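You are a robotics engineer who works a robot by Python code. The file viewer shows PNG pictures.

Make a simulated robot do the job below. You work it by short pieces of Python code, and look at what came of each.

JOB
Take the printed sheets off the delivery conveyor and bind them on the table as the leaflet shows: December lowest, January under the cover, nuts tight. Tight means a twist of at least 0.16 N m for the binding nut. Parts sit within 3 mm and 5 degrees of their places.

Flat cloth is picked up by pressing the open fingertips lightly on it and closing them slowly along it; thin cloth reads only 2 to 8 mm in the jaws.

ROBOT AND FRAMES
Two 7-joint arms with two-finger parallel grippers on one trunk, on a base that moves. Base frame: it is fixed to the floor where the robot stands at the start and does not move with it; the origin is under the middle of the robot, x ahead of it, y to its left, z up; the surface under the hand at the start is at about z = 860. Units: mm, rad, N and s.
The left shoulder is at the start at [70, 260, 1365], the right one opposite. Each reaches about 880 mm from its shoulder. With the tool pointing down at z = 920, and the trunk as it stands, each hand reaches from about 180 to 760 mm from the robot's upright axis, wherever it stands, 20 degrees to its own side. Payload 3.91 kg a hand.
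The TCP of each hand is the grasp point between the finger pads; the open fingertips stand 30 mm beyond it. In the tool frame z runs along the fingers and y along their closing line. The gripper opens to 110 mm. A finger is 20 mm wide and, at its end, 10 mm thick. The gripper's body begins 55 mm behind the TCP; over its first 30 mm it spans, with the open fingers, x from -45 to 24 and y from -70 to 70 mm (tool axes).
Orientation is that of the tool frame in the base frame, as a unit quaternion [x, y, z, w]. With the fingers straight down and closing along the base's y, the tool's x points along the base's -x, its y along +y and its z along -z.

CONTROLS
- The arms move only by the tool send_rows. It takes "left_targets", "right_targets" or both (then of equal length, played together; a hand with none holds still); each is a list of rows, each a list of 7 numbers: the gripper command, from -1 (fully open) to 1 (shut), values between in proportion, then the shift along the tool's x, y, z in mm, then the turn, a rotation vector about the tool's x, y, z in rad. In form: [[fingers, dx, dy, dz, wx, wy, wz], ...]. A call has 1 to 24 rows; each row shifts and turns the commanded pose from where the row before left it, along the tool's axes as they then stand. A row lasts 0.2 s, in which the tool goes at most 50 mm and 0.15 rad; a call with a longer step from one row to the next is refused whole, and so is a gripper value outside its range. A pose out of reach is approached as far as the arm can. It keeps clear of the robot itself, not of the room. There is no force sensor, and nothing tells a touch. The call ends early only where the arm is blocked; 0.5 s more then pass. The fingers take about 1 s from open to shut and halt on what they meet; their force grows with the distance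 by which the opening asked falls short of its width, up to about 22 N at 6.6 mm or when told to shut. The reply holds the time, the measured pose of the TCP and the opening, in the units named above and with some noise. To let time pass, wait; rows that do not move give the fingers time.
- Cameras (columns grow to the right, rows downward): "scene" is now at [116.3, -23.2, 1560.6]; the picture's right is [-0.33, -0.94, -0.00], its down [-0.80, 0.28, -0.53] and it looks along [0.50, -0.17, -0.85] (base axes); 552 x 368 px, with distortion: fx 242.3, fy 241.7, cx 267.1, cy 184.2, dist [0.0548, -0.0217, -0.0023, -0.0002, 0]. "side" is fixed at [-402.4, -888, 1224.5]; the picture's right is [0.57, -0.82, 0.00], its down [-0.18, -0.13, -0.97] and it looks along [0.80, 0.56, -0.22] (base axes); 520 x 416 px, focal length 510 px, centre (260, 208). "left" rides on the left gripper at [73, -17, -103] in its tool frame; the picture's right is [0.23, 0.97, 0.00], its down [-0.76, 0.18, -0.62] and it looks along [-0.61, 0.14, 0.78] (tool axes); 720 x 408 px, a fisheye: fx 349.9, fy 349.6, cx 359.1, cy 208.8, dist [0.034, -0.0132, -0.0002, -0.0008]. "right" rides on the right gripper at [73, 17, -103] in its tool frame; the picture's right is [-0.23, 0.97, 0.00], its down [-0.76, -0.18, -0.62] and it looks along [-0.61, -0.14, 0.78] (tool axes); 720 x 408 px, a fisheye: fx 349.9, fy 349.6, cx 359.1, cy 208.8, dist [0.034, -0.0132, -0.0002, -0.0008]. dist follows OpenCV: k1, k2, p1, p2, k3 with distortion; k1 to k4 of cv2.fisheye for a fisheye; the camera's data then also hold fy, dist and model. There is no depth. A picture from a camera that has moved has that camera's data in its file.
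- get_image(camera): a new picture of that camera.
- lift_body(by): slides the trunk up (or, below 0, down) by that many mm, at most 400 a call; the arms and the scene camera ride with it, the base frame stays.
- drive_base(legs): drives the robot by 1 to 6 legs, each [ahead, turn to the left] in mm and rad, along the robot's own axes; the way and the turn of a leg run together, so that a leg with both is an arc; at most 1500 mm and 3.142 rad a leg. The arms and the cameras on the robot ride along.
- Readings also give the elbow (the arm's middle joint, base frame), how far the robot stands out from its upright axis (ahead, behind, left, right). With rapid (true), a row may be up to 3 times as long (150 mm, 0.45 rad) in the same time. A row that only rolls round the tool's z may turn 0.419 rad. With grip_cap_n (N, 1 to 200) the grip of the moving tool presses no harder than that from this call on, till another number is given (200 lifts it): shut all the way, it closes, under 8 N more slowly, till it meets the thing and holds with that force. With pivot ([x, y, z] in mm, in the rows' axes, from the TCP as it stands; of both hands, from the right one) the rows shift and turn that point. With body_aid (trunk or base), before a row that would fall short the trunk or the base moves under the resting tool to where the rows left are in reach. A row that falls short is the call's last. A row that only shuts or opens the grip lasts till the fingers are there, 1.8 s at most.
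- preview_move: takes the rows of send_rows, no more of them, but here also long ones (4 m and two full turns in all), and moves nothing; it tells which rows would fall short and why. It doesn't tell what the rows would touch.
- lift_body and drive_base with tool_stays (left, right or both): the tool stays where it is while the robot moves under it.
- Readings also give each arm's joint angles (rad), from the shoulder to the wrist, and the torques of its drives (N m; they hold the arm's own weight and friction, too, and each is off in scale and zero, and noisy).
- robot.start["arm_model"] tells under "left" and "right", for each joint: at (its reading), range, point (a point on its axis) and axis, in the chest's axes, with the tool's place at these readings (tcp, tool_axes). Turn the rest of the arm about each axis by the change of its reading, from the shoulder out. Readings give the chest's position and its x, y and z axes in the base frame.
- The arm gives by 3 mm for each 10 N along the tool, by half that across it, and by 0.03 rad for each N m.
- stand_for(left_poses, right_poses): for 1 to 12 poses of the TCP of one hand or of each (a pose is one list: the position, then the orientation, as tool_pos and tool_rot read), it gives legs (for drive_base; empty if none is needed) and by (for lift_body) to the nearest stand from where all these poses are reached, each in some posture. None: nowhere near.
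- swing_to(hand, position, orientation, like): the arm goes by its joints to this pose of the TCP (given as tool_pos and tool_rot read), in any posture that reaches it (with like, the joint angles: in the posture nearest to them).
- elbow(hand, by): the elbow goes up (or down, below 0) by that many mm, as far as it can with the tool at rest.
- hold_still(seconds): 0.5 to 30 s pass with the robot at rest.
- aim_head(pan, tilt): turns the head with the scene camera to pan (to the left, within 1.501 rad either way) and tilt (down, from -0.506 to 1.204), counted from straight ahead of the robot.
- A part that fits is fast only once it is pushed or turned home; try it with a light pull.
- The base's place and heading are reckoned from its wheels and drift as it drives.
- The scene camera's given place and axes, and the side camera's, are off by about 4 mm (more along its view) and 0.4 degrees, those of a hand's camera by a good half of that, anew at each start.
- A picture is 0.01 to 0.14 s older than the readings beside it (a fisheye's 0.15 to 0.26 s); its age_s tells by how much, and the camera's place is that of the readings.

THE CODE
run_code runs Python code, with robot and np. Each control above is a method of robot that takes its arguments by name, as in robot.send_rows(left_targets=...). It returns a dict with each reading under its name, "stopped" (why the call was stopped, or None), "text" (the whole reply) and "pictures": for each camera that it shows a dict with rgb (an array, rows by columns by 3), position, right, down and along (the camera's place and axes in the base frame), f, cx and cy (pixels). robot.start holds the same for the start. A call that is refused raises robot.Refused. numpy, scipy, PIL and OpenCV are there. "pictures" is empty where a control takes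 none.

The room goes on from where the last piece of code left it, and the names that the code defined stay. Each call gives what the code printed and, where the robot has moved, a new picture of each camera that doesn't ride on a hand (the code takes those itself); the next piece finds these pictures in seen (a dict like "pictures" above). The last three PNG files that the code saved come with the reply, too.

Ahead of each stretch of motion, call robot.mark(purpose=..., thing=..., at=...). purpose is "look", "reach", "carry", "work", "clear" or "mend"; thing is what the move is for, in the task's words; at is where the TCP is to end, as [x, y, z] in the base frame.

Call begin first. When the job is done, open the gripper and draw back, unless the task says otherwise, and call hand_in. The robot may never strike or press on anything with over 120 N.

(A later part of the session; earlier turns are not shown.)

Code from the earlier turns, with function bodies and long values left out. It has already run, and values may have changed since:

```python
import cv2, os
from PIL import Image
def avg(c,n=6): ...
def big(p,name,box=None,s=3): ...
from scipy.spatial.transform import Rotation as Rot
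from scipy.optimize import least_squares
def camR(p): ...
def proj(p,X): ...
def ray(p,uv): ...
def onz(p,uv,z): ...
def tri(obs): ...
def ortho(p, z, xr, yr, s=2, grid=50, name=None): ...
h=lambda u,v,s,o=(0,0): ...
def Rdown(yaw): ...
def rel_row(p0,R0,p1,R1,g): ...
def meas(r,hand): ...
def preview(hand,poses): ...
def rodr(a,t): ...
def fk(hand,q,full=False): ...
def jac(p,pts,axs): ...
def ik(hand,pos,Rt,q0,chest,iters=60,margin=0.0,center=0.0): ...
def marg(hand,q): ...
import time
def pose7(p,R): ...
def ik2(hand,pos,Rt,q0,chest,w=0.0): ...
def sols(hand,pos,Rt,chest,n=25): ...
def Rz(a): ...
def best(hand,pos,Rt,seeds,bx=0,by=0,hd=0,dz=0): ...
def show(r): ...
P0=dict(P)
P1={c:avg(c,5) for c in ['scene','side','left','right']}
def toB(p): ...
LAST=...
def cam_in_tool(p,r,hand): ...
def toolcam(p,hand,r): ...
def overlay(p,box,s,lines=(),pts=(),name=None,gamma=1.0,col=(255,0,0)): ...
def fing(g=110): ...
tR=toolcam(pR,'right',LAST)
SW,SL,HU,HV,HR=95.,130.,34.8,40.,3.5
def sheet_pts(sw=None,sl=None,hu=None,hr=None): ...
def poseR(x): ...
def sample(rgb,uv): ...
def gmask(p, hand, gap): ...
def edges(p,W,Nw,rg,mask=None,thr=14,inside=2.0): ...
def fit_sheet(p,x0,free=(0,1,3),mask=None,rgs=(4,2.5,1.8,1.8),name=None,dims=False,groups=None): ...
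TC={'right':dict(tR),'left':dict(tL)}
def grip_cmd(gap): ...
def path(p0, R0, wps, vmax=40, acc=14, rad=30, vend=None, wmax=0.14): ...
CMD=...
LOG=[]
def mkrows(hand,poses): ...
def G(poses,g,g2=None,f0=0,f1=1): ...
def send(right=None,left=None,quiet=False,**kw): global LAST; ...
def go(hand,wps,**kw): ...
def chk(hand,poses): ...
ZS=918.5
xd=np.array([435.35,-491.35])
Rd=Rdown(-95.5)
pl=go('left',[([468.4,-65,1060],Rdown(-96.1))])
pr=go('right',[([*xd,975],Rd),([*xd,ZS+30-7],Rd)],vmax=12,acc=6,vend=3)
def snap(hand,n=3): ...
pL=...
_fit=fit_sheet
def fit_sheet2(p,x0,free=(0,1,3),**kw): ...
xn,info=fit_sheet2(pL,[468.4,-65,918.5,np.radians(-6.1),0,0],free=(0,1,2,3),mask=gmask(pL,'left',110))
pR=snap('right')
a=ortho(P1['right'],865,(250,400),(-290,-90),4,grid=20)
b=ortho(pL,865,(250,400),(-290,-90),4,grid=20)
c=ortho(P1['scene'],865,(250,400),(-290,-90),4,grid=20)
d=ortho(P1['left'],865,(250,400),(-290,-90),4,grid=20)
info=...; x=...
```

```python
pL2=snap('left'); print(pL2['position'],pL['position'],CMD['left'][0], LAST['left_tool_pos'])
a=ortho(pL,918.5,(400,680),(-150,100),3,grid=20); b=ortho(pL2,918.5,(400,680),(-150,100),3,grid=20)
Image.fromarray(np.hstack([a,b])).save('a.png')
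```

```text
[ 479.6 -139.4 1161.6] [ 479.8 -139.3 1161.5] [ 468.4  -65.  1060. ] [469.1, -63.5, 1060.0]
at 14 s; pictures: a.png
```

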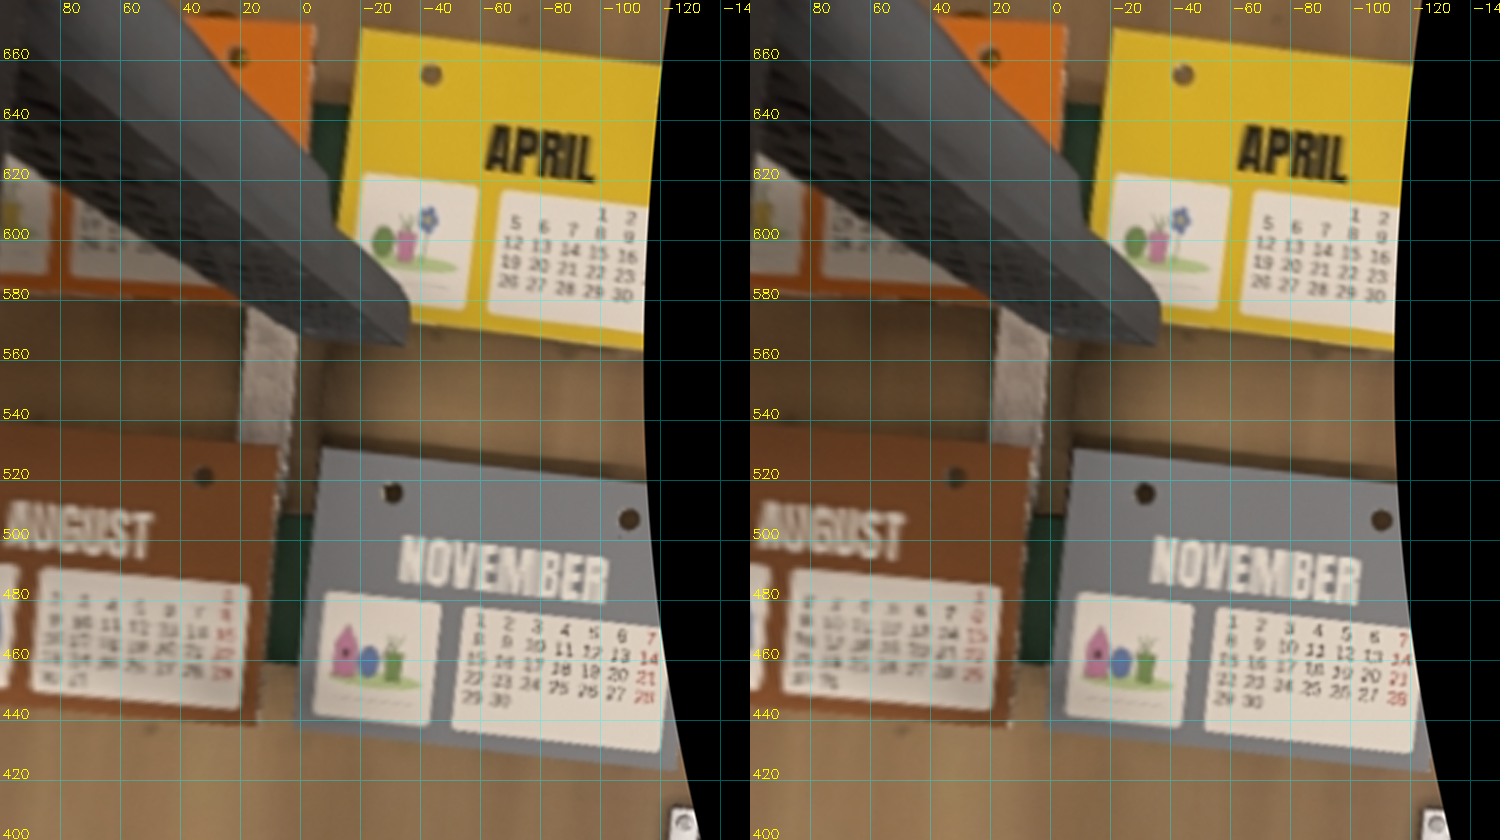

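```python
D2=avg('side',4); S2=avg('scene',4)
def fingW(hand,pose=None,gap=None):
    t,R=pose or meas(LAST,hand); g=gap or LAST[hand+'_finger_gap']; o=[]
    for s in (1,-1):
        y=s*g/2; y2=s*(g/2+10)
        o+=[[(10,y,30),(10,y2,30),(-10,y2,30),(-10,y,30),(10,y,30)]]+[[(x,yy,30),(x,yy,0)] for x in (10,-10) for yy in (y,y2)]
    return [np.array(l,float)@R.T+t for l in o]
def around(p,X,r): u=proj(p,X); return (int(u[0]-r),int(u[1]-r),int(u[0]-r)+2*r,int(u[1]-r)+2*r)
ims=[[overlay(c,around(c,CMD[h_][0],35),10,fingW(h_),gamma=.7) for h_ in ('left','right')] for c in (D2,S2)]
Image.fromarray(np.vstack([np.hstack(i) for i in ims])).save('a.png')
for h_ in ('left','right'):
    p,T=fk(h_,np.array(LAST[h_+'_joint angles'])); A=np.array(LAST['chest axes']).T
    print(h_,A@p+LAST['chest position'],LAST[h_+'_tool_pos'],(A@T)[:,2]*1000,meas(LAST,h_)[1][:,2]*1000)
print(LAST['chest axes'],LAST['chest position'],LAST['robot x, y, heading'])
print('HE rot left', Rot.from_matrix(camR(pL2)@CMD['left'][1]@camR(TC['left']).T).as_rotvec()*1000)
```

```text
left [ 468.84  -63.48 1059.29] [469.1, -63.5, 1060.0] [  -2.34    2.88 -999.99] [  -2.67    2.98 -999.99]
right [ 435.65 -491.25  942.23] [436.2, -491.7, 942.3] [   4.98    2.6  -999.98] [   2.96    2.69 -999.99]
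[[0.9522, -0.3054, -0.0002], [0.3054, 0.9522, 0.0001], [0.0001, -0.0001, 1.0]] [0.0, -0.8, 1324.3] [1.5, -0.4, -0.308]
HE rot left [ 2.62 -1.76 -3.72]
at 14 s; pictures: a.png
```

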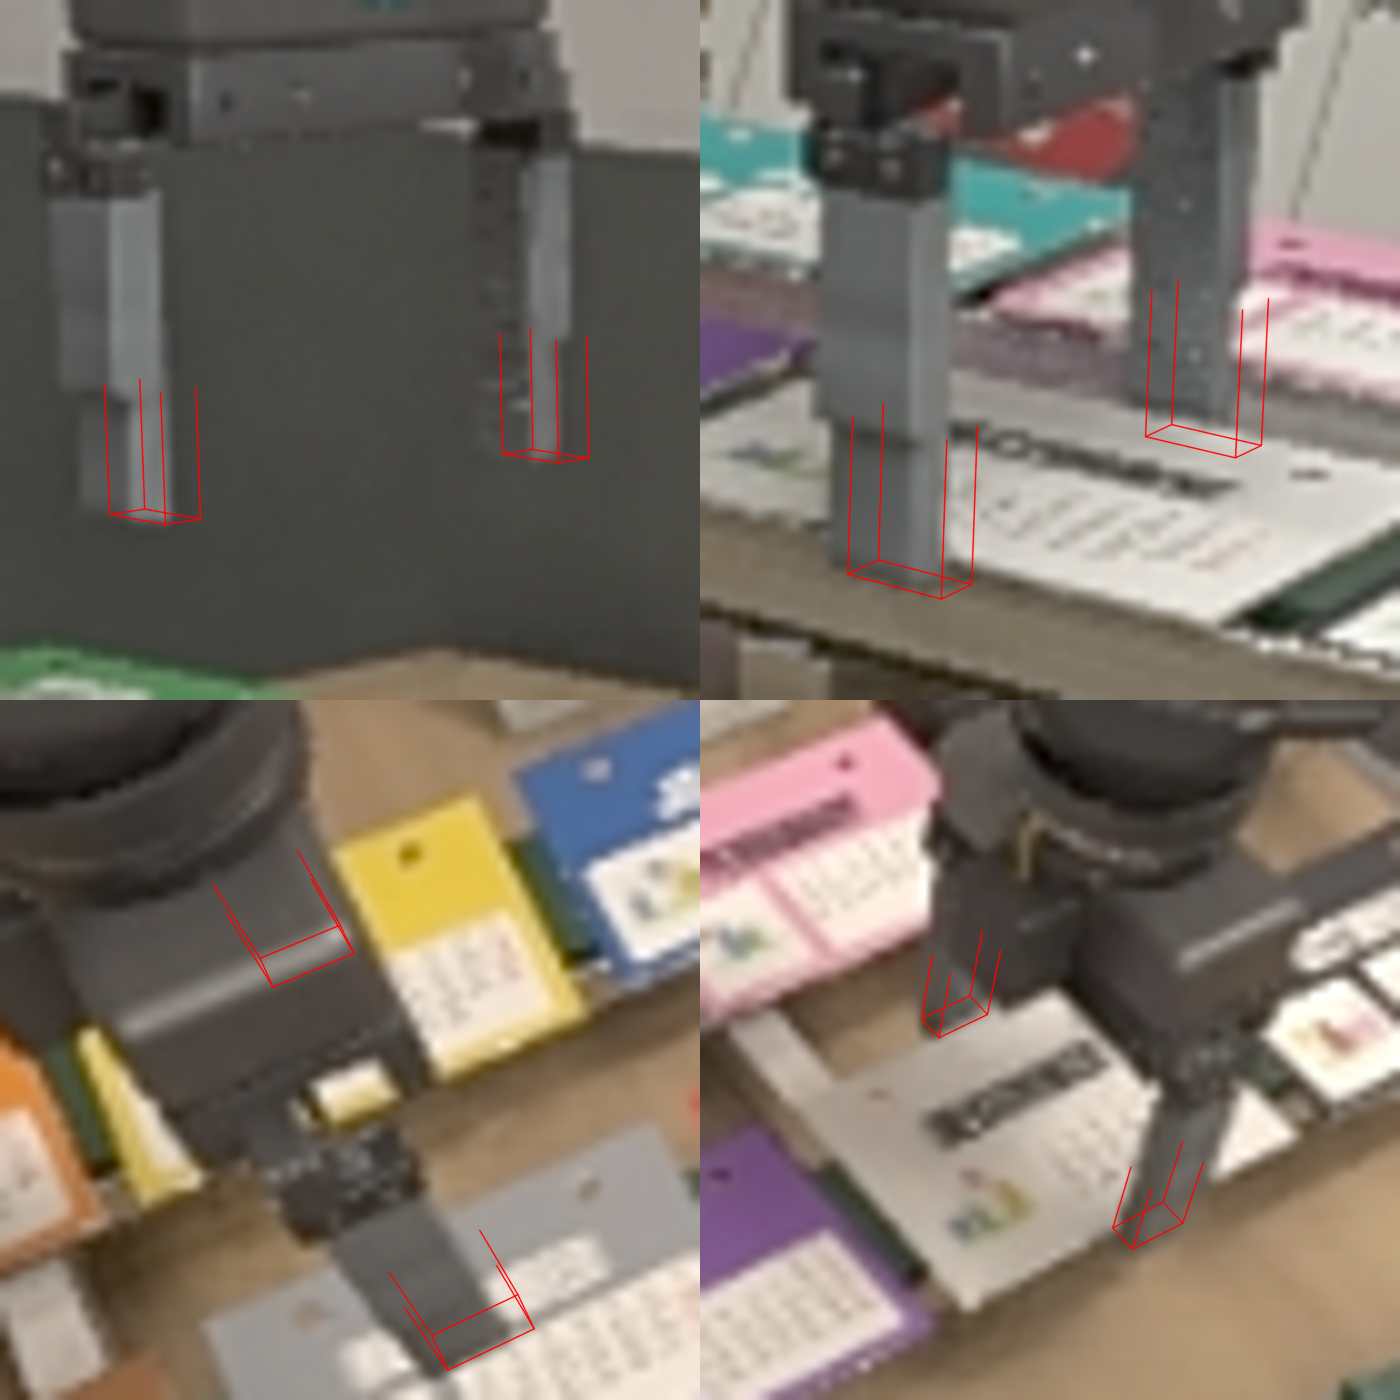

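```python
SH=dict(sep=(495,217,-6.5),aug=(484,76,-4),nov=(471,-65,-6.2),cov=(457,-206,-4.9),may=(446,-347,-4.5),dec=(434.5,-490,-5.3),oct=(423,-631,-4.5),mar=(631,206,-4),jul=(620,65,-3.2),apr=(609,-76,-6.8),jan=(596,-217,-5.8),jun=(584,-360,-3.5),feb=(572,-500,-6.3))
def search_sheet(p,x0,mask,free=(0,1,3),offs=(0,-4,4,8,-8),name=None):
    bst=None
    for dx in offs:
        for dy in offs[:3]:
            x=np.array(x0,float)+[dx,dy,0,0,0,0]
            try: x,info=_fit(p,x,mask=mask,rgs=(4,2.5))
            except Exception: continue
            X,N,Gp=sheet_pts(); R=poseR(x); off,ok=edges(p,X@R.T+x[:3],N@R.T,1.8,mask); sc=(ok&(np.abs(off)<0.7)).sum()
            if bst is None or sc>bst[0]: bst=(sc,x)
    x,info=_fit(p,bst[1],free=free,mask=mask,rgs=(2.2,1.8,1.8),name=name); return x,bst[0],info
import warnings; warnings.filterwarnings('ignore')
views={'L0':(P0['left'],'left',['sep','aug','nov','jul','apr','jun']),'L1':(P1['left'],'left',['sep','aug','nov','cov','may','dec','apr','jan','mar']),'L2':(pL2,'left',['nov','aug','apr']),'R0':(P0['right'],'right',['oct','dec','may','cov','feb','apr']),'R1':(P1['right'],'right',['oct','may'])}
FITS={}
for k,(p,h_,ns) in views.items():
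    m=gmask(p,h_,110)
    for n in ns:
        s=SH[n]; x,sc,info=search_sheet(p,[s[0],s[1],918.5,np.radians(s[2]),0,0],m); FITS[k,n]=x
        x2,i2=_fit(p,x,free=(0,1,2,3),mask=m,rgs=(1.8,1.8))
        print(k,n,x[:2],round(np.degrees(x[3]),2),'sc',sc,'| free z',x2[:3])
```

```text
L0 sep [495.95 217.91] -6.85 sc 139 | free z [496.27 218.51 917.47]
L0 aug [483.7   76.55] -4.9 sc 84 | free z [484.34  76.94 916.85]
L0 nov [471.03 -65.17] -6.03 sc 120 | free z [471.16 -65.23 918.07]
L0 jul [622.38  64.08] -3.29 sc 121 | free z [622.4   64.11 918.49]
L0 apr [610.34 -77.8 ] -6.6 sc 105 | free z [608.96 -77.71 920.8 ]
L0 jun [ 585.98 -363.42] -4.55 sc 77 | free z [ 583.74 -360.27  922.68]
L1 sep [493.56 216.82] -6.79 sc 125 | free z [494.45 219.29 916.17]
L1 aug [482.28  76.02] -4.79 sc 63 | free z [482.73  77.15 916.61]
L1 nov [468.52 -64.92] -6.1 sc 125 | free z [468.62 -64.84 918.18]
L1 cov [ 456.31 -207.34] -4.86 sc 144 | free z [ 456.15 -207.24  919.03]
L1 may [ 443.32 -350.94] -4.69 sc 86 | free z [ 442.94 -349.31  920.69]
L1 dec [ 430.58 -494.02] -5.79 sc 96 | free z [ 429.39 -489.3   923.73]
L1 apr [607.3  -77.86] -6.6 sc 109 | free z [606.57 -77.89 919.47]
L1 jan [ 595.71 -220.02] -6.32 sc 112 | free z [ 596.19 -220.12  917.91]
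L1 mar [630.46 203.45] -4.76 sc 44 | free z [ 414.28  -70.98 1253.66]
L2 nov [476.61 -67.49] -6.22 sc 118 | free z [476.62 -66.74 917.03]
L2 aug [490.19  74.39] -5.52 sc 57 | free z [490.02  75.55 916.6 ]
L2 apr [615.43 -79.59] -7.19 sc 77 | free z [615.11 -79.91 919.04]
R0 oct [ 422.66 -630.62] -4.65 sc 87 | free z [ 423.28 -631.77  916.38]
R0 dec [ 434.38 -488.94] -5.13 sc 156 | free z [ 434.51 -489.    918.05]
R0 may [ 446.46 -347.08] -4.41 sc 124 | free z [ 446.44 -347.11  918.61]
R0 cov [ 458.52 -203.99] -4.68 sc 133 | free z [ 459.16 -202.36  916.38]
R0 feb [ 572.81 -500.58] -6.78 sc 143 | free z [ 572.3  -500.5   919.19]
R0 apr [608.5 -74.7] -6.57 sc 113 | free z [607.24 -76.41 920.02]
R1 oct [ 417.44 -636.86] -4.8 sc 41 | free z [ 417.15 -636.81  918.89]
R1 may [ 442.89 -347.59] -4.55 sc 93 | free z [ 442.03 -348.24  919.56]
at 14 s; pictures: none, as the robot has not moved
```

```python
NOM={}
for h_,sg in (('right',1),('left',-1)):
    al=np.array([-0.6061,-0.1417*sg,0.7827]); rt=np.array([-0.2275*sg,0.9738,0]); Rc=np.array([rt,np.cross(al,rt),al]); u,s_,vt=np.linalg.svd(Rc); NOM[h_]=(np.array([73,16.7*sg,-102.8]),u@vt)
def tool_from_cam(p,h_):
    t,Rc=NOM[h_]; R=camR(p).T@Rc; return p['position']-R@t,R
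def mkcam(p,pose,he):
    t,R=pose; q=dict(p); q['position']=t+R@he[0]; q['right'],q['down'],q['along']=he[1]@R.T; return q
def obs_sheet(p,x,mask):
    X,N,Gp=sheet_pts(); R=poseR(x); W=X@R.T+x[:3]; Nw=N@R.T; off,ok=edges(p,W,Nw,1.8,mask); ok&=np.abs(off)<1.0
    return proj(p,W+off[:,None]*Nw)[ok],X[ok],N[ok]
HR=3.4
views['R3']=(LOG[0][1],'right',['dec','feb'])
for n in ('dec','feb'):
    s=SH[n]; FITS['R3',n]=search_sheet(LOG[0][1],[s[0],s[1]-2,918.5,np.radians(s[2]),0,0],gmask(LOG[0][1],'right',110))[0]
ph=mkcam(tR,(np.array([432.8,-487.6,1061.2]),Rot.from_quat([-0.676,0.737,0.003,0.001]).as_matrix()),(tR['position'],camR(tR)))
views['R2']=(ph,'right',['dec','feb','may'])
for n in ('dec','feb','may'):
    s=SH[n]; FITS['R2',n]=search_sheet(ph,[s[0],s[1]-2,918.5,np.radians(s[2]),0,0],gmask(ph,'right',110))[0]
skip={('L1','mar'),('R1','oct')}
OBS=[(k,n)+obs_sheet(views[k][0],x,gmask(views[k][0],views[k][1],110)) for (k,n),x in FITS.items() if (k,n) not in skip]
c8=lambda x0,y0,u,v: np.array([x0+(u+.5)/8-.5,y0+(v+.5)/8-.5])
FT={'right':[(c8(180,140,440,176),(1,-1)),(c8(180,140,570,425),(-1,-1)),(c8(460,90,226,140),(1,1)),(c8(460,90,236,455),(-1,1))],
    'left':[(c8(160,90,560,120),(1,-1)),(c8(160,90,548,440),(-1,-1)),(c8(440,140,345,140),(1,1)),(c8(440,140,226,400),(-1,1))]}
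vk=list(views); sk=list(SH)
def rv(w): return cv2.Rodrigues(np.asarray(w,float))[0]
def unpack(v):
    he={h_:(NOM[h_][0]+v[6*i:6*i+3],NOM[h_][1]@rv(v[6*i+3:6*i+6]/1000)) for i,h_ in enumerate(('right','left'))}
    return he,v[12:15],v[15],v[16:19],v[19:19+6*len(vk)].reshape(-1,6),v[19+6*len(vk):].reshape(-1,3)
RAYS=[ray(views[o[0]][0],o[2])@camR(views[o[0]][0]).T for o in OBS]
def ba(v):
    he,bs,z,fg,dv,sp=unpack(v); out=[]; cams={}
    for i,k in enumerate(vk):
        p,h_,_=views[k]; t,R=tool_from_cam(p,h_); t=t+dv[i,:3]; R=rv(dv[i,3:]/1000)@R
        if k[1]=='0': Q=Rz(bs[2]/1000); t=Q@t+[bs[0],bs[1],0]; R=Q@R
        cams[k]=(t+R@he[h_][0],he[h_][1]@R.T)
    for (k,n,uv,X,N),rc in zip(OBS,RAYS):
        c,Rc=cams[k]; d=rc@Rc; Q=c+d*((918.5+z-c[2])/d[:,2])[:,None]; s=sp[sk.index(n)]+SH[n]
        e=(((Q-[s[0],s[1],918.5+z])@Rz(np.radians(s[2]))-X)*N).sum(1); out.append(e/(np.linalg.norm(Q-c,axis=1)/350*1.5))
    for h_ in he:
        tc=mkcam(TC[h_],(np.zeros(3),np.eye(3)),he[h_])
        for uv,(a,b) in FT[h_]: out.append((proj(tc,np.array([a*(9+fg[0]),b*(55+fg[1]),30+fg[2]]))-uv)/0.8)
    out+=[v[:12]/np.array([2,2,2,4,4,4]*2),bs/[5,5,5],fg/[1,1,1],(dv/[.6,.6,.6,2,2,2]).ravel(),sp.ravel()/20]
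    return np.concatenate(out)
s=least_squares(ba,np.zeros(19+6*len(vk)+3*len(sk)),loss='soft_l1',f_scale=2); he,bs,z,fg,dv,sp=unpack(s.x)
print('HE',s.x[:6],s.x[6:12],'base',bs,'z',918.5+z,'fingers',fg); print(dict(zip(vk,dv.round(1)))); print(np.abs(s.fun).mean())
for n,d in zip(sk,sp): print(n,d+SH[n])
```

```text
HE [-1.55 -0.42  1.11  1.24  1.71 -3.72] [-3.14  0.72  0.87  4.95  0.29  0.09] base [-0.    0.39 -2.27] z 917.6564015496759 fingers [ 0.33  0.89 -0.5 ]
{'L0': array([ 0. ,  0. , -0.1, -0.6,  0.9,  0.4]), 'L1': array([ 1.1,  0.3, -0.4,  0.5, -0.9, -0.2]), 'L2': array([-0.9,  0.2,  0.8,  0.4,  1. ,  0.7]), 'R0': array([-0. , -0. ,  0.3, -0.9, -0.2, -0.7]), 'R1': array([ 1.4,  0.5,  0.2,  0.7, -0.4, -1.3]), 'R3': array([-0.7, -0.7, -0.5,  0.3,  0.9, -0.4]), 'R2': array([-0.5, -0.4, -0.2, -0.4,  0.6,  1.6])}
0.18892720031759594
sep [499.54 220.3   -6.87]
aug [487.32  78.42  -5.17]
nov [473.92 -63.25  -6.29]
cov [ 461.33 -205.24   -4.96]
may [ 448.27 -348.26   -4.84]
dec [ 435.26 -490.07   -5.6 ]
oct [ 422.63 -631.68   -4.93]
mar [631. 206.  -4.]
jul [625.55  65.69  -3.45]
apr [612.83 -76.15  -6.83]
jan [ 600.75 -218.2    -6.43]
jun [ 587.46 -360.5    -4.83]
feb [ 574.   -502.75   -7.13]
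at 14 s; pictures: none, as the robot has not moved
```

```python
HE=he; SHP={n:d+SH[n] for n,d in zip(sk,sp)}; ZS=917.8
for h_ in HE: TC[h_]=mkcam(TC[h_],(np.zeros(3),np.eye(3)),HE[h_])
def cam(p,hand,mode='cmd'):
    if mode=='cmd': pose=p['cmd']
    else:
        t1,R1=tool_from_cam(p,hand); t2,R2=p['read']; pose=((t1+t2)/2,Rot.from_matrix([R1,R2]).mean().as_matrix())
    return mkcam(p,pose,HE[hand])
def inhand(p,hand,name=None,z=-23,free=(0,1,2,3,4,5)):
    # sheet pose in a hand frame H (x = away from the robot = -tool y, y = -tool x, z = -tool z)
    q=mkcam(p,(np.zeros(3),Rdown(-90)),HE[hand]); m=gmask(p,hand,93)
    x,sc,info=search_sheet(q,[0,0,z,0,0,0],m,offs=(0,-2,2),free=(0,1,2,3))
    x,info=_fit(q,x,free=free,mask=m,rgs=(1.5,1.5),name=name); return x,info
x,info=inhand(pR,'right',name='a.png'); print(x[:3],np.degrees(x[3:]),info)
x,info=inhand(pR,'right',free=(0,1,2,3)); print(x[:3],np.degrees(x[3:]),info)
POSTS=np.array([[360.3,-154.],[353.,-233.6]])
Rb=Rdown(-95.3)
ims=[]
for tp in [(412,-240,968),(420,-232,968),(430,-225,968),(405,-250,968)]:
    q=mkcam(pR,(np.array(tp,float),Rb),HE['right'])
    ims.append(overlay(q,(330,0,720,280),2,[[(a,b,864),(a,b,911)] for a,b in POSTS],pts=[(a,b,911) for a,b in POSTS]))
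Image.fromarray(np.vstack([np.hstack(ims[:2]),np.hstack(ims[2:])])).save('b.png')
```

```text
[  0.17   1.66 -24.88] [-0.02  1.02 -0.1 ] T:20/-0.01 B:17/-0.02 L:0/0.00 R:11/-0.01 l:24/-0.19 r:24/-0.19 mad 0.09 holeoff [0.06 0.  ] [0.01 0.03]
[ -0.06   1.61 -25.26] [-0.01  0.    0.  ] T:21/0.00 B:18/0.08 L:0/0.00 R:11/-0.10 l:24/-0.12 r:24/-0.20 mad 0.10 holeoff [ 0.2  -0.22] [0.14 0.01]
at 14 s; pictures: a.png, b.png
```

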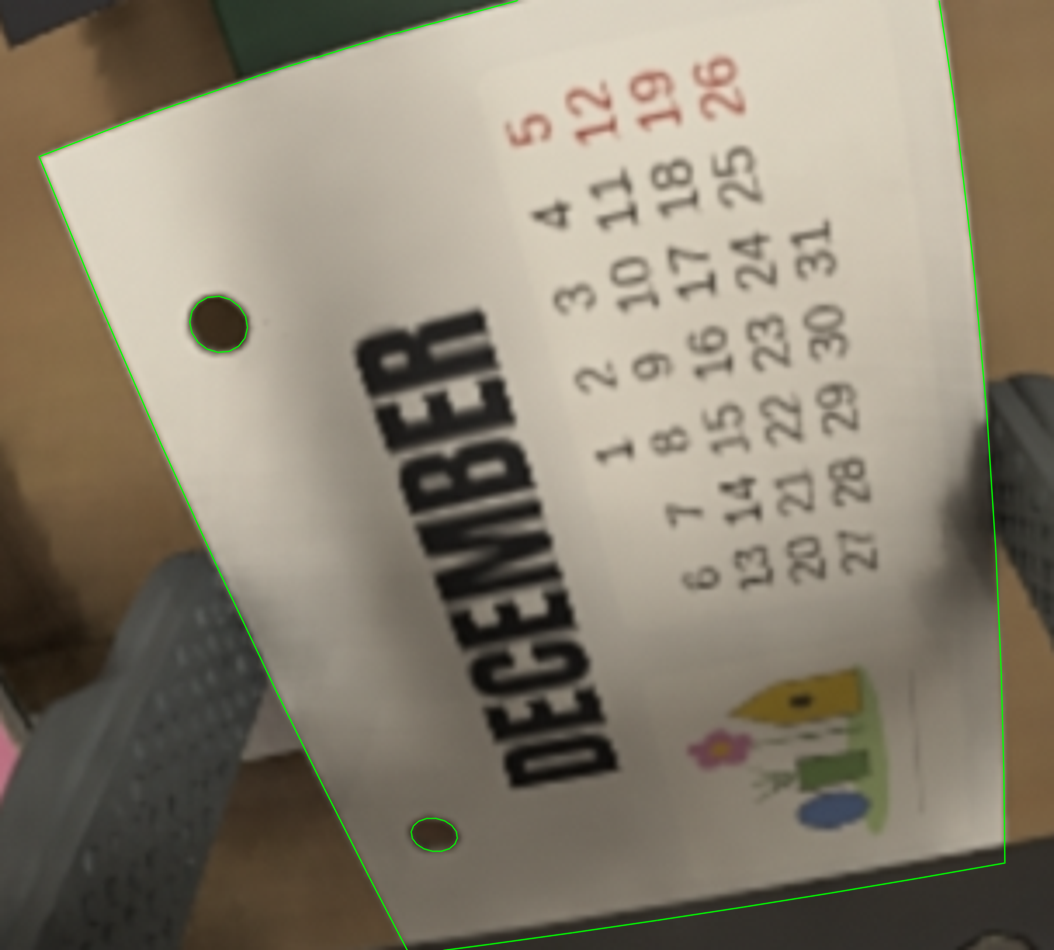

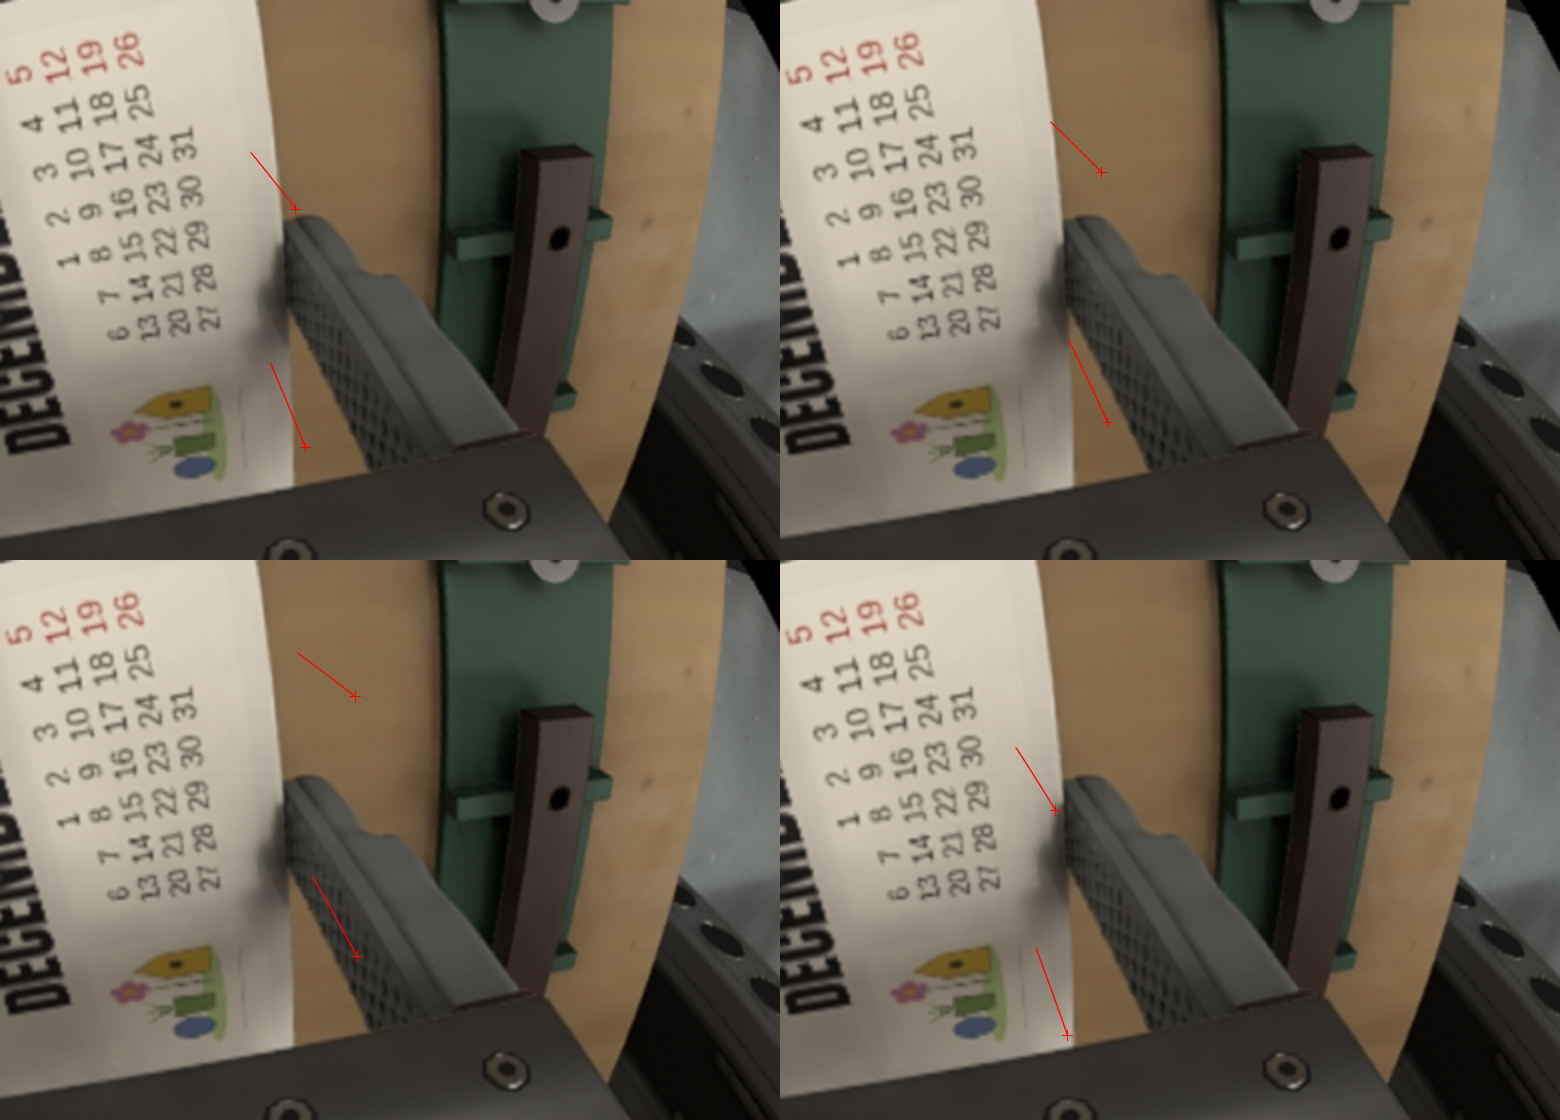

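```python
HR=3.55
pr=go('right',[([435.4,-491.4,972],Rd,18),([422,-233,966],Rb)],vmax=36,acc=10)
o=robot.preview_move(right_targets=mkrows('right',G(pr,1)))['text']; print(o)
if 'every row' in o:
    robot.mark(purpose='carry',thing='December sheet',at=[322,-191,897])
    send(right=G(pr,1.0))
    pV=snap('right',5); x,info=inhand(pV,'right'); print(x[:3],np.degrees(x[3:]),info)
    print('cam-derived err',tool_from_cam(pV,'right')[0]-CMD['right'][0],Rot.from_matrix(tool_from_cam(pV,'right')[1]@CMD['right'][1].T).as_rotvec()*1000)
    big(pV,'a.png',None,2)
    q=cam(pV,'right')
    Image.fromarray(np.hstack([overlay(q,(450,30,540,130),9,pts=[(a,b,z_) for a,b in POSTS for z_ in (864,911)]),overlay(q,(450,145,540,245),9,pts=[(a,b,z_) for a,b in POSTS for z_ in (864,911)])])).save('b.png')
```

```text
every row is in reach
right t=16.6 pos [ 422.9 -233.7  966.3] err [ 0.9 -0.7  0.3] rot(mrad) [ 4.31  1.22 -3.74] gap 94.2 q [ 1.59  0.2  -1.99  1.76 -1.16 -0.05  1.33] chest z 1330.4
[  0.26   1.69 -24.68] [-0.04  1.39 -0.07] T:20/0.00 B:17/0.00 L:0/0.00 R:11/0.01 l:24/0.00 r:24/0.01 mad 0.09 holeoff [-0.   -0.03] [-0.01 -0.01]
cam-derived err [ 2.84 -1.4  -0.09] [ 3.48  1.48 -4.43]
at 17 s; pictures: scene, side, a.png, b.png
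```

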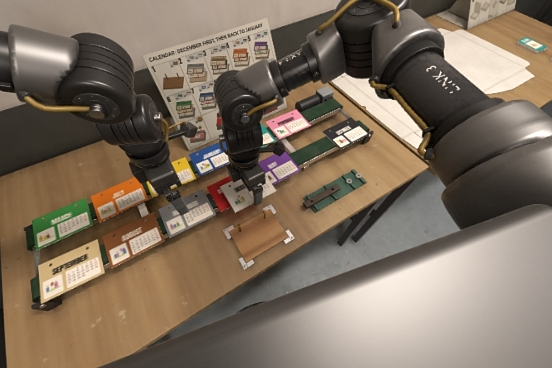

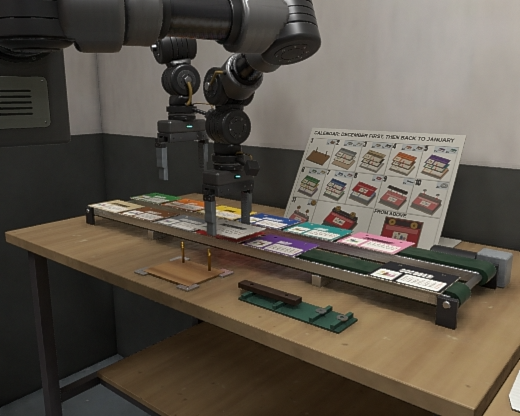

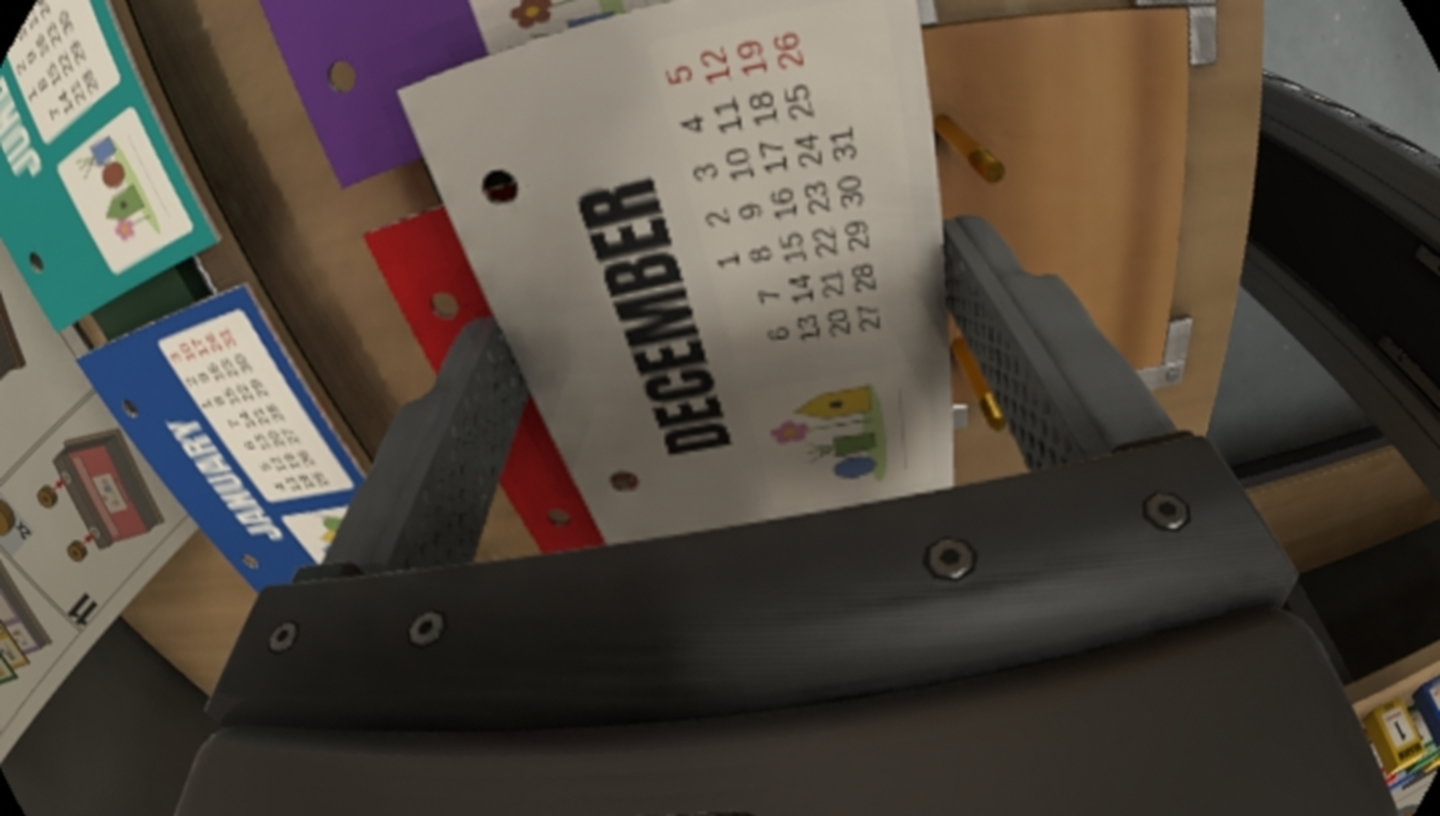

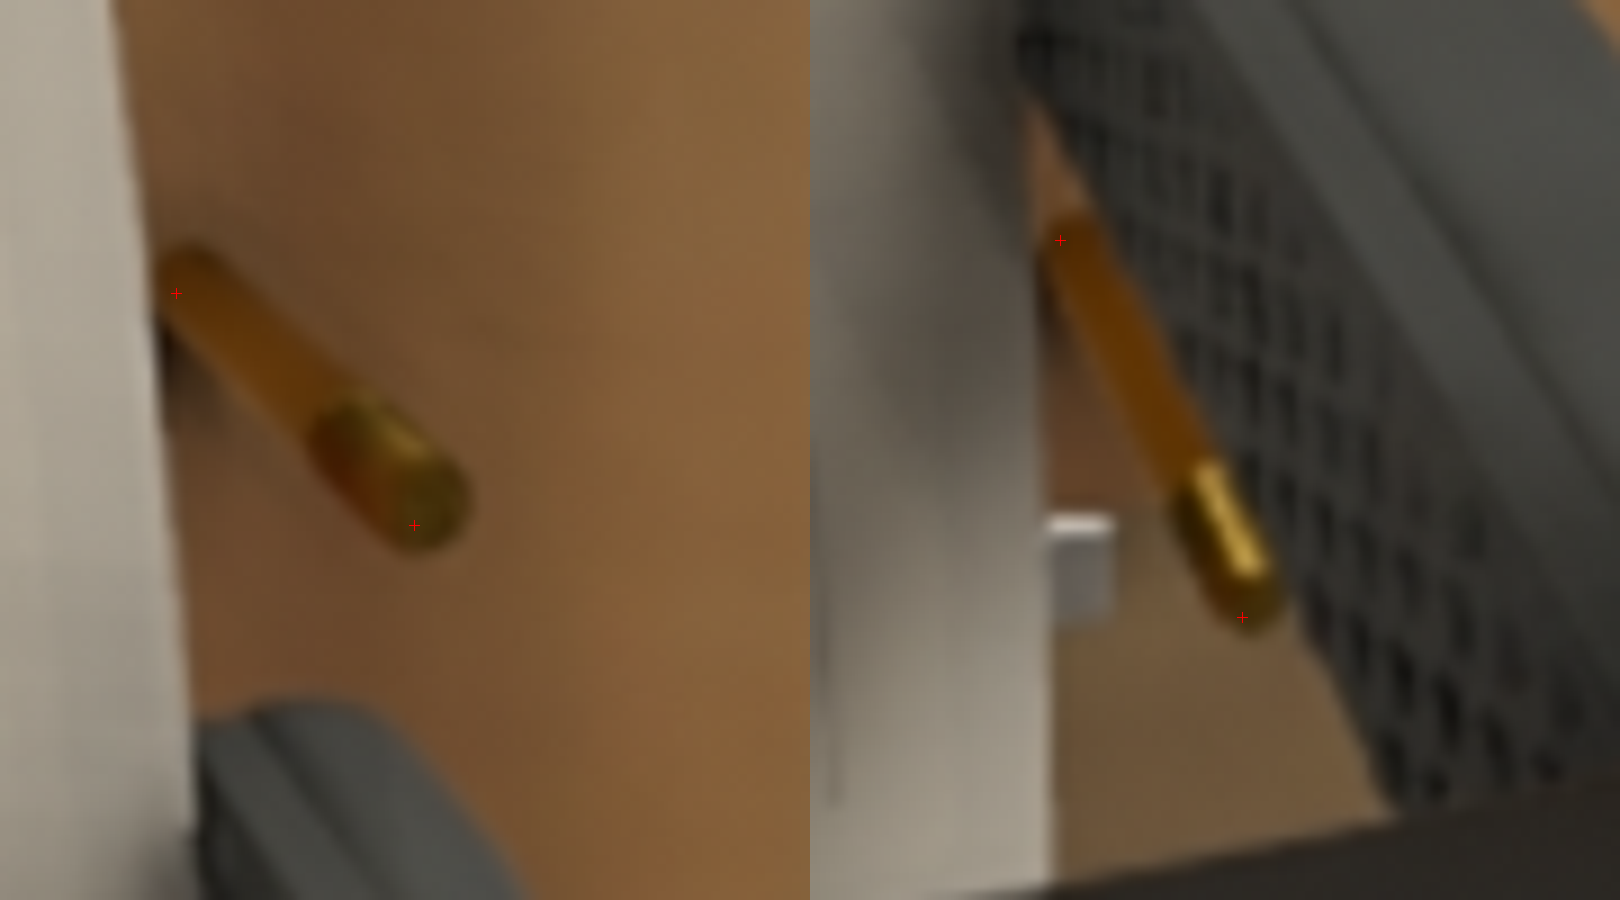

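```python
def post_xy(v): # v: cx,cy,yaw,ztop,zbase,r ; returns left,right
    d=np.array([-np.sin(v[2]),np.cos(v[2])])*40; return np.array([v[:2]+d,v[:2]-d])
def post_obs(q,v,mask=None,rg=1.5,zlow=None,base=True,which=(0,1),thr=6):
    O=[]
    for k in which:
        c=post_xy(v)[k]; h_=c-q['position'][:2]; dist=np.linalg.norm(h_); a0=np.arctan2(h_[1],h_[0]); r=v[5]
        W=[];Nw=[];ty=[]
        for z in np.linspace((zlow or v[4])+3,v[3]-1,22):
            for sg in (1,-1):
                a=a0+sg*(np.pi/2+np.arcsin(min(.9,r/dist))); n=np.array([np.cos(a),np.sin(a),0]); W.append(np.r_[c,z]+r*n); Nw.append(-n); ty.append(0)
        for a in a0+np.linspace(-1.4,1.4,17):
            n=np.array([np.cos(a),np.sin(a),0]); W.append(np.r_[c,v[3]]+r*n); Nw.append(-n); ty.append(1)
        if base:
            for a in a0+np.pi+np.linspace(-1.2,1.2,9):
                n=np.array([np.cos(a),np.sin(a),0]); W.append(np.r_[c,v[4]]+r*n); Nw.append(-n); ty.append(2)
        W=np.array(W);Nw=np.array(Nw);ty=np.array(ty); off,ok=edges(q,W,Nw,rg,mask,thr=thr)
        O.append((k,proj(q,W+off[:,None]*Nw)[ok],ty[ok]))
    return O
def post_res(c,d,k,ty,v):
    P_=post_xy(v)[k]; e=np.zeros(len(ty)); h_=P_-c[:2]
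    e[:]=np.abs(d[:,0]*h_[1]-d[:,1]*h_[0])/np.hypot(d[:,0],d[:,1])-v[5]
    for t_,z in ((1,v[3]),(2,v[4])):
        m=ty==t_; Q=c[:2]+d[m,:2]*((z-c[2])/d[m,2])[:,None]; e[m]=np.linalg.norm(Q-P_,axis=1)-v[5]
    return e
def fit_posts(q,v0,free=(0,1,2,3,4,5),mask=None,rgs=(2,1.3,1.0),**kw):
    v=np.array(v0,float); free=list(free)
    for rg in rgs:
        O=post_obs(q,v,mask,rg,**kw); DD=[ray(q,o[1]) for o in O]
        def res(u):
            w=v.copy(); w[free]=u; return np.concatenate([post_res(q['position'],d,o[0],o[2],w) for o,d in zip(O,DD)])
        s=least_squares(res,v[free],loss='cauchy',f_scale=0.2,x_scale='jac'); v[free]=s.x
    return v,O,np.median(np.abs(s.fun))
def post_lines(q,v):
    a=np.linspace(0,2*np.pi,25); o=[]
    for c in post_xy(v):
        for z in v[3:5]: o.append(np.c_[c[0]+v[5]*np.cos(a),c[1]+v[5]*np.sin(a),0*a+z])
    return o
def post_view(q,v,O=(),name='b.png',r=42,gamma=.8):
    ims=[]
    for k,c in enumerate(post_xy(v)):
        b=around(q,np.r_[c,(v[3]+v[4])/2],r); s=760/(2*r); im=overlay(q,b,s,post_lines(q,v),gamma=gamma,col=(0,255,0))
        for o in O:
            if o[0]==k:
                for u in (o[1]+.5-b[:2])*s-.5: cv2.circle(im,(int(round(u[0])),int(round(u[1]))),1,(0,255,255),-1)
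        ims.append(im)
    Image.fromarray(np.hstack(ims)).save(name)
poseV=(meas(LAST,'right')[0],Rot.from_matrix([meas(LAST,'right')[1],tool_from_cam(pV,'right')[1]]).mean().as_matrix())
qV=mkcam(pV,poseV,HE['right'])
A=[onz(qV,u,z_) for u,z_ in (((498.1,211.6),909),((495.7,84.9),909),((478.4,171.2),863),((470.9,60.7),863))]; print(np.array(A),np.linalg.norm(A[0]-A[1]),np.linalg.norm(A[2]-A[3]))
c=(A[0]+A[1])[:2]/2; v0=[c[0],c[1],np.radians(-5.3),909,863,3]
v,O,mad=fit_posts(qV,v0); print(v,np.degrees(v[2]),mad,post_xy(v)); post_view(qV,v,O)
for hand in ('right','left'):
    print(hand,[cam_in_tool(p,{hand+'_tool_pos':p['read'][0],hand+'_tool_rot':Rot.from_matrix(p['read'][1]).as_quat()},hand)[0] for h_,p in LOG if h_==hand])
```

```text
[[ 360.32 -152.73  909.  ]
 [ 352.83 -234.26  909.  ]
 [ 360.28 -152.62  863.  ]
 [ 352.16 -233.73  863.  ]] 81.8798931286838 81.5164192054204
[ 356.96 -194.9    -0.09  911.52  862.52    2.66] -5.43101788278739 0.2162154753899923 [[ 360.75 -155.08]
 [ 353.17 -234.72]]
right [array([  72.88,   15.86, -104.66]), array([  73.59,   15.9 , -103.66]), array([  73.42,   14.74, -102.48])]
left [array([  74.  ,  -18.16, -101.85]), array([  74.06,  -18.28, -101.85])]
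at 17 s; pictures: b.png
```

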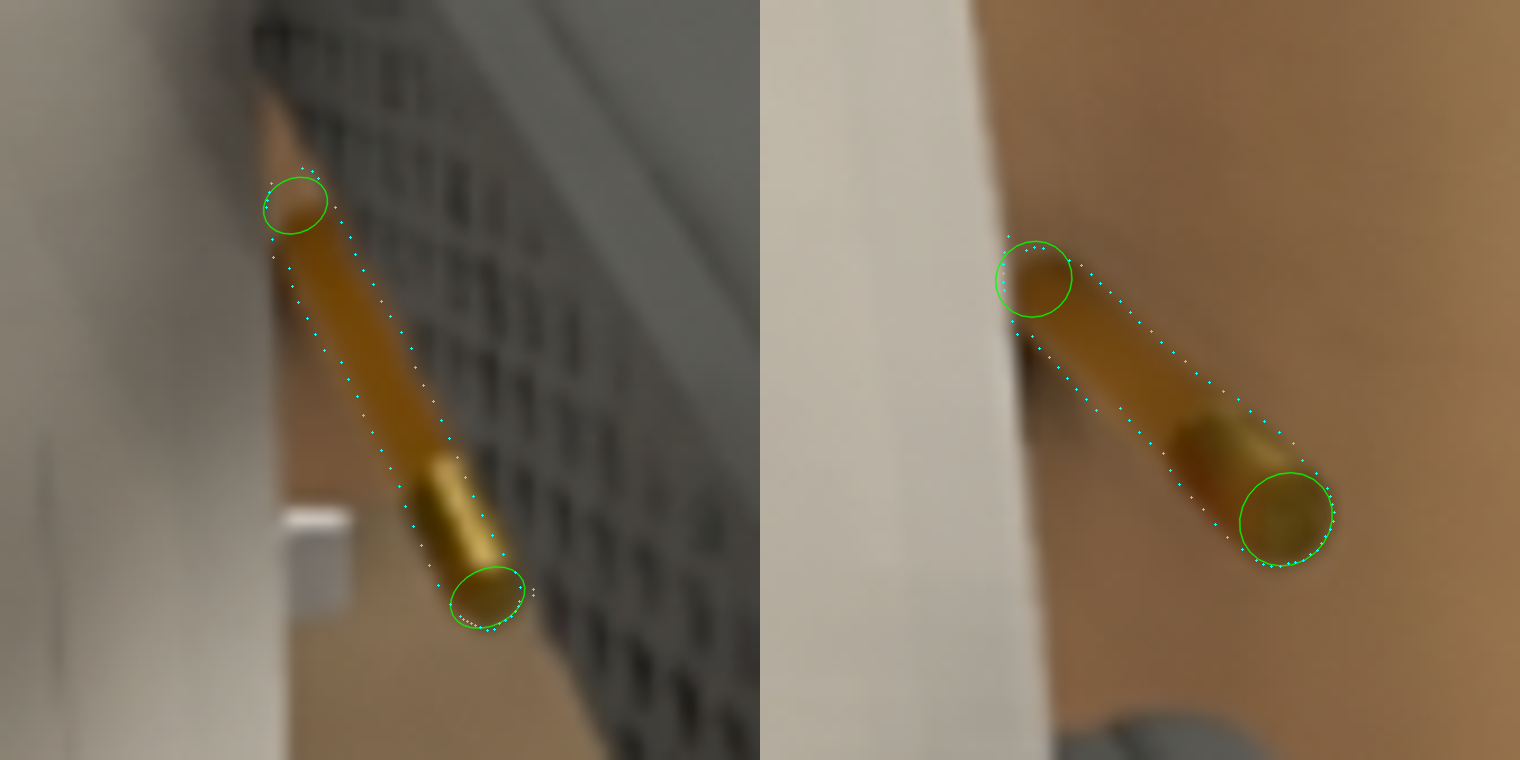

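```python
PV=np.array([356.96,-194.9,np.radians(-5.43),911.8,865,2.66])
def hand_for(xin,pv=None):
    pv=PV if pv is None else pv
    yaw=pv[2]-xin[3]; hm=(poseR(xin)@[HU,0,0]+xin[:3]); xy=pv[:2]-(Rz(yaw)@hm)[:2]
    return xy,Rdown(-90+np.degrees(yaw)),hm[2]
xin=x; xy,Rp,hz=hand_for(xin); print(xy,hz)
zh=PV[3]+3.5+1-hz
send(right=G(go('right',[([*xy,962],Rp,25),([*xy,zh],Rp)],vmax=30,acc=10,vend=4),1.0))
pH=snap('right',6); xin,info=inhand(pH,'right'); print(xin[:3],np.degrees(xin[3:]),info)
def bestpose(p,hand):
    t1,R1=tool_from_cam(p,hand); t2,R2=p['read']; return (t2+(t1-t2-CB[hand])/3,Rot.from_matrix([R1,R2]).mean(weights=[1,1]).as_matrix())
CB={'right':np.array([1.3,-.5,.5]),'left':np.array([1.3,-.8,-.5])}
def hole_view(p,hand,xin,name='b.png',pose=None,gamma=.5):
    pose=pose or bestpose(p,hand); q=mkcam(p,pose,HE[hand]); Hr=pose[1]@Rdown(-90).T
    a=np.linspace(0,2*np.pi,25); ims=[]; ims2=[]
    for k,s_ in enumerate((1,-1)):
        c=pose[0]+Hr@(poseR(xin)@[HU,s_*HV,0]+xin[:3]); b=around(q,c,14)
        print('hole',c,'post',post_xy(PV)[k],'diff',c[:2]-post_xy(PV)[k])
        ims.append(overlay(q,b,22,gamma=gamma)); ims2.append(overlay(q,b,22,[post_lines(q,PV)[2*k]],gamma=gamma,col=(0,255,0)))
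    Image.fromarray(np.vstack([np.hstack(ims),np.hstack(ims2)])).save(name)
hole_view(pH,'right',xin); big(pH,'a.png',None,2)
```

```text
[ 321.91 -193.27] -25.527068669600286
right t=19.1 pos [ 321.5 -192.6  941.5] err [-0.41  0.67 -0.33] rot(mrad) [ 4.31  1.21 -2.15] gap 94.2 q [ 1.52  0.14 -2.01  2.09 -1.19 -0.26  1.69] chest z 1327.8
[  0.24   1.68 -24.73] [-0.03  1.33 -0.09] T:20/-0.01 B:16/-0.01 L:0/0.00 R:11/-0.01 l:24/-0.07 r:24/-0.09 mad 0.07 holeoff [0.03 0.01] [0.03 0.01]
hole [ 360.   -154.49  915.99] post [ 360.75 -155.08] diff [-0.75  0.59]
hole [ 352.27 -234.12  915.78] post [ 353.17 -234.72] diff [-0.91  0.6 ]
at 19 s; pictures: scene, side, b.png, a.png
```

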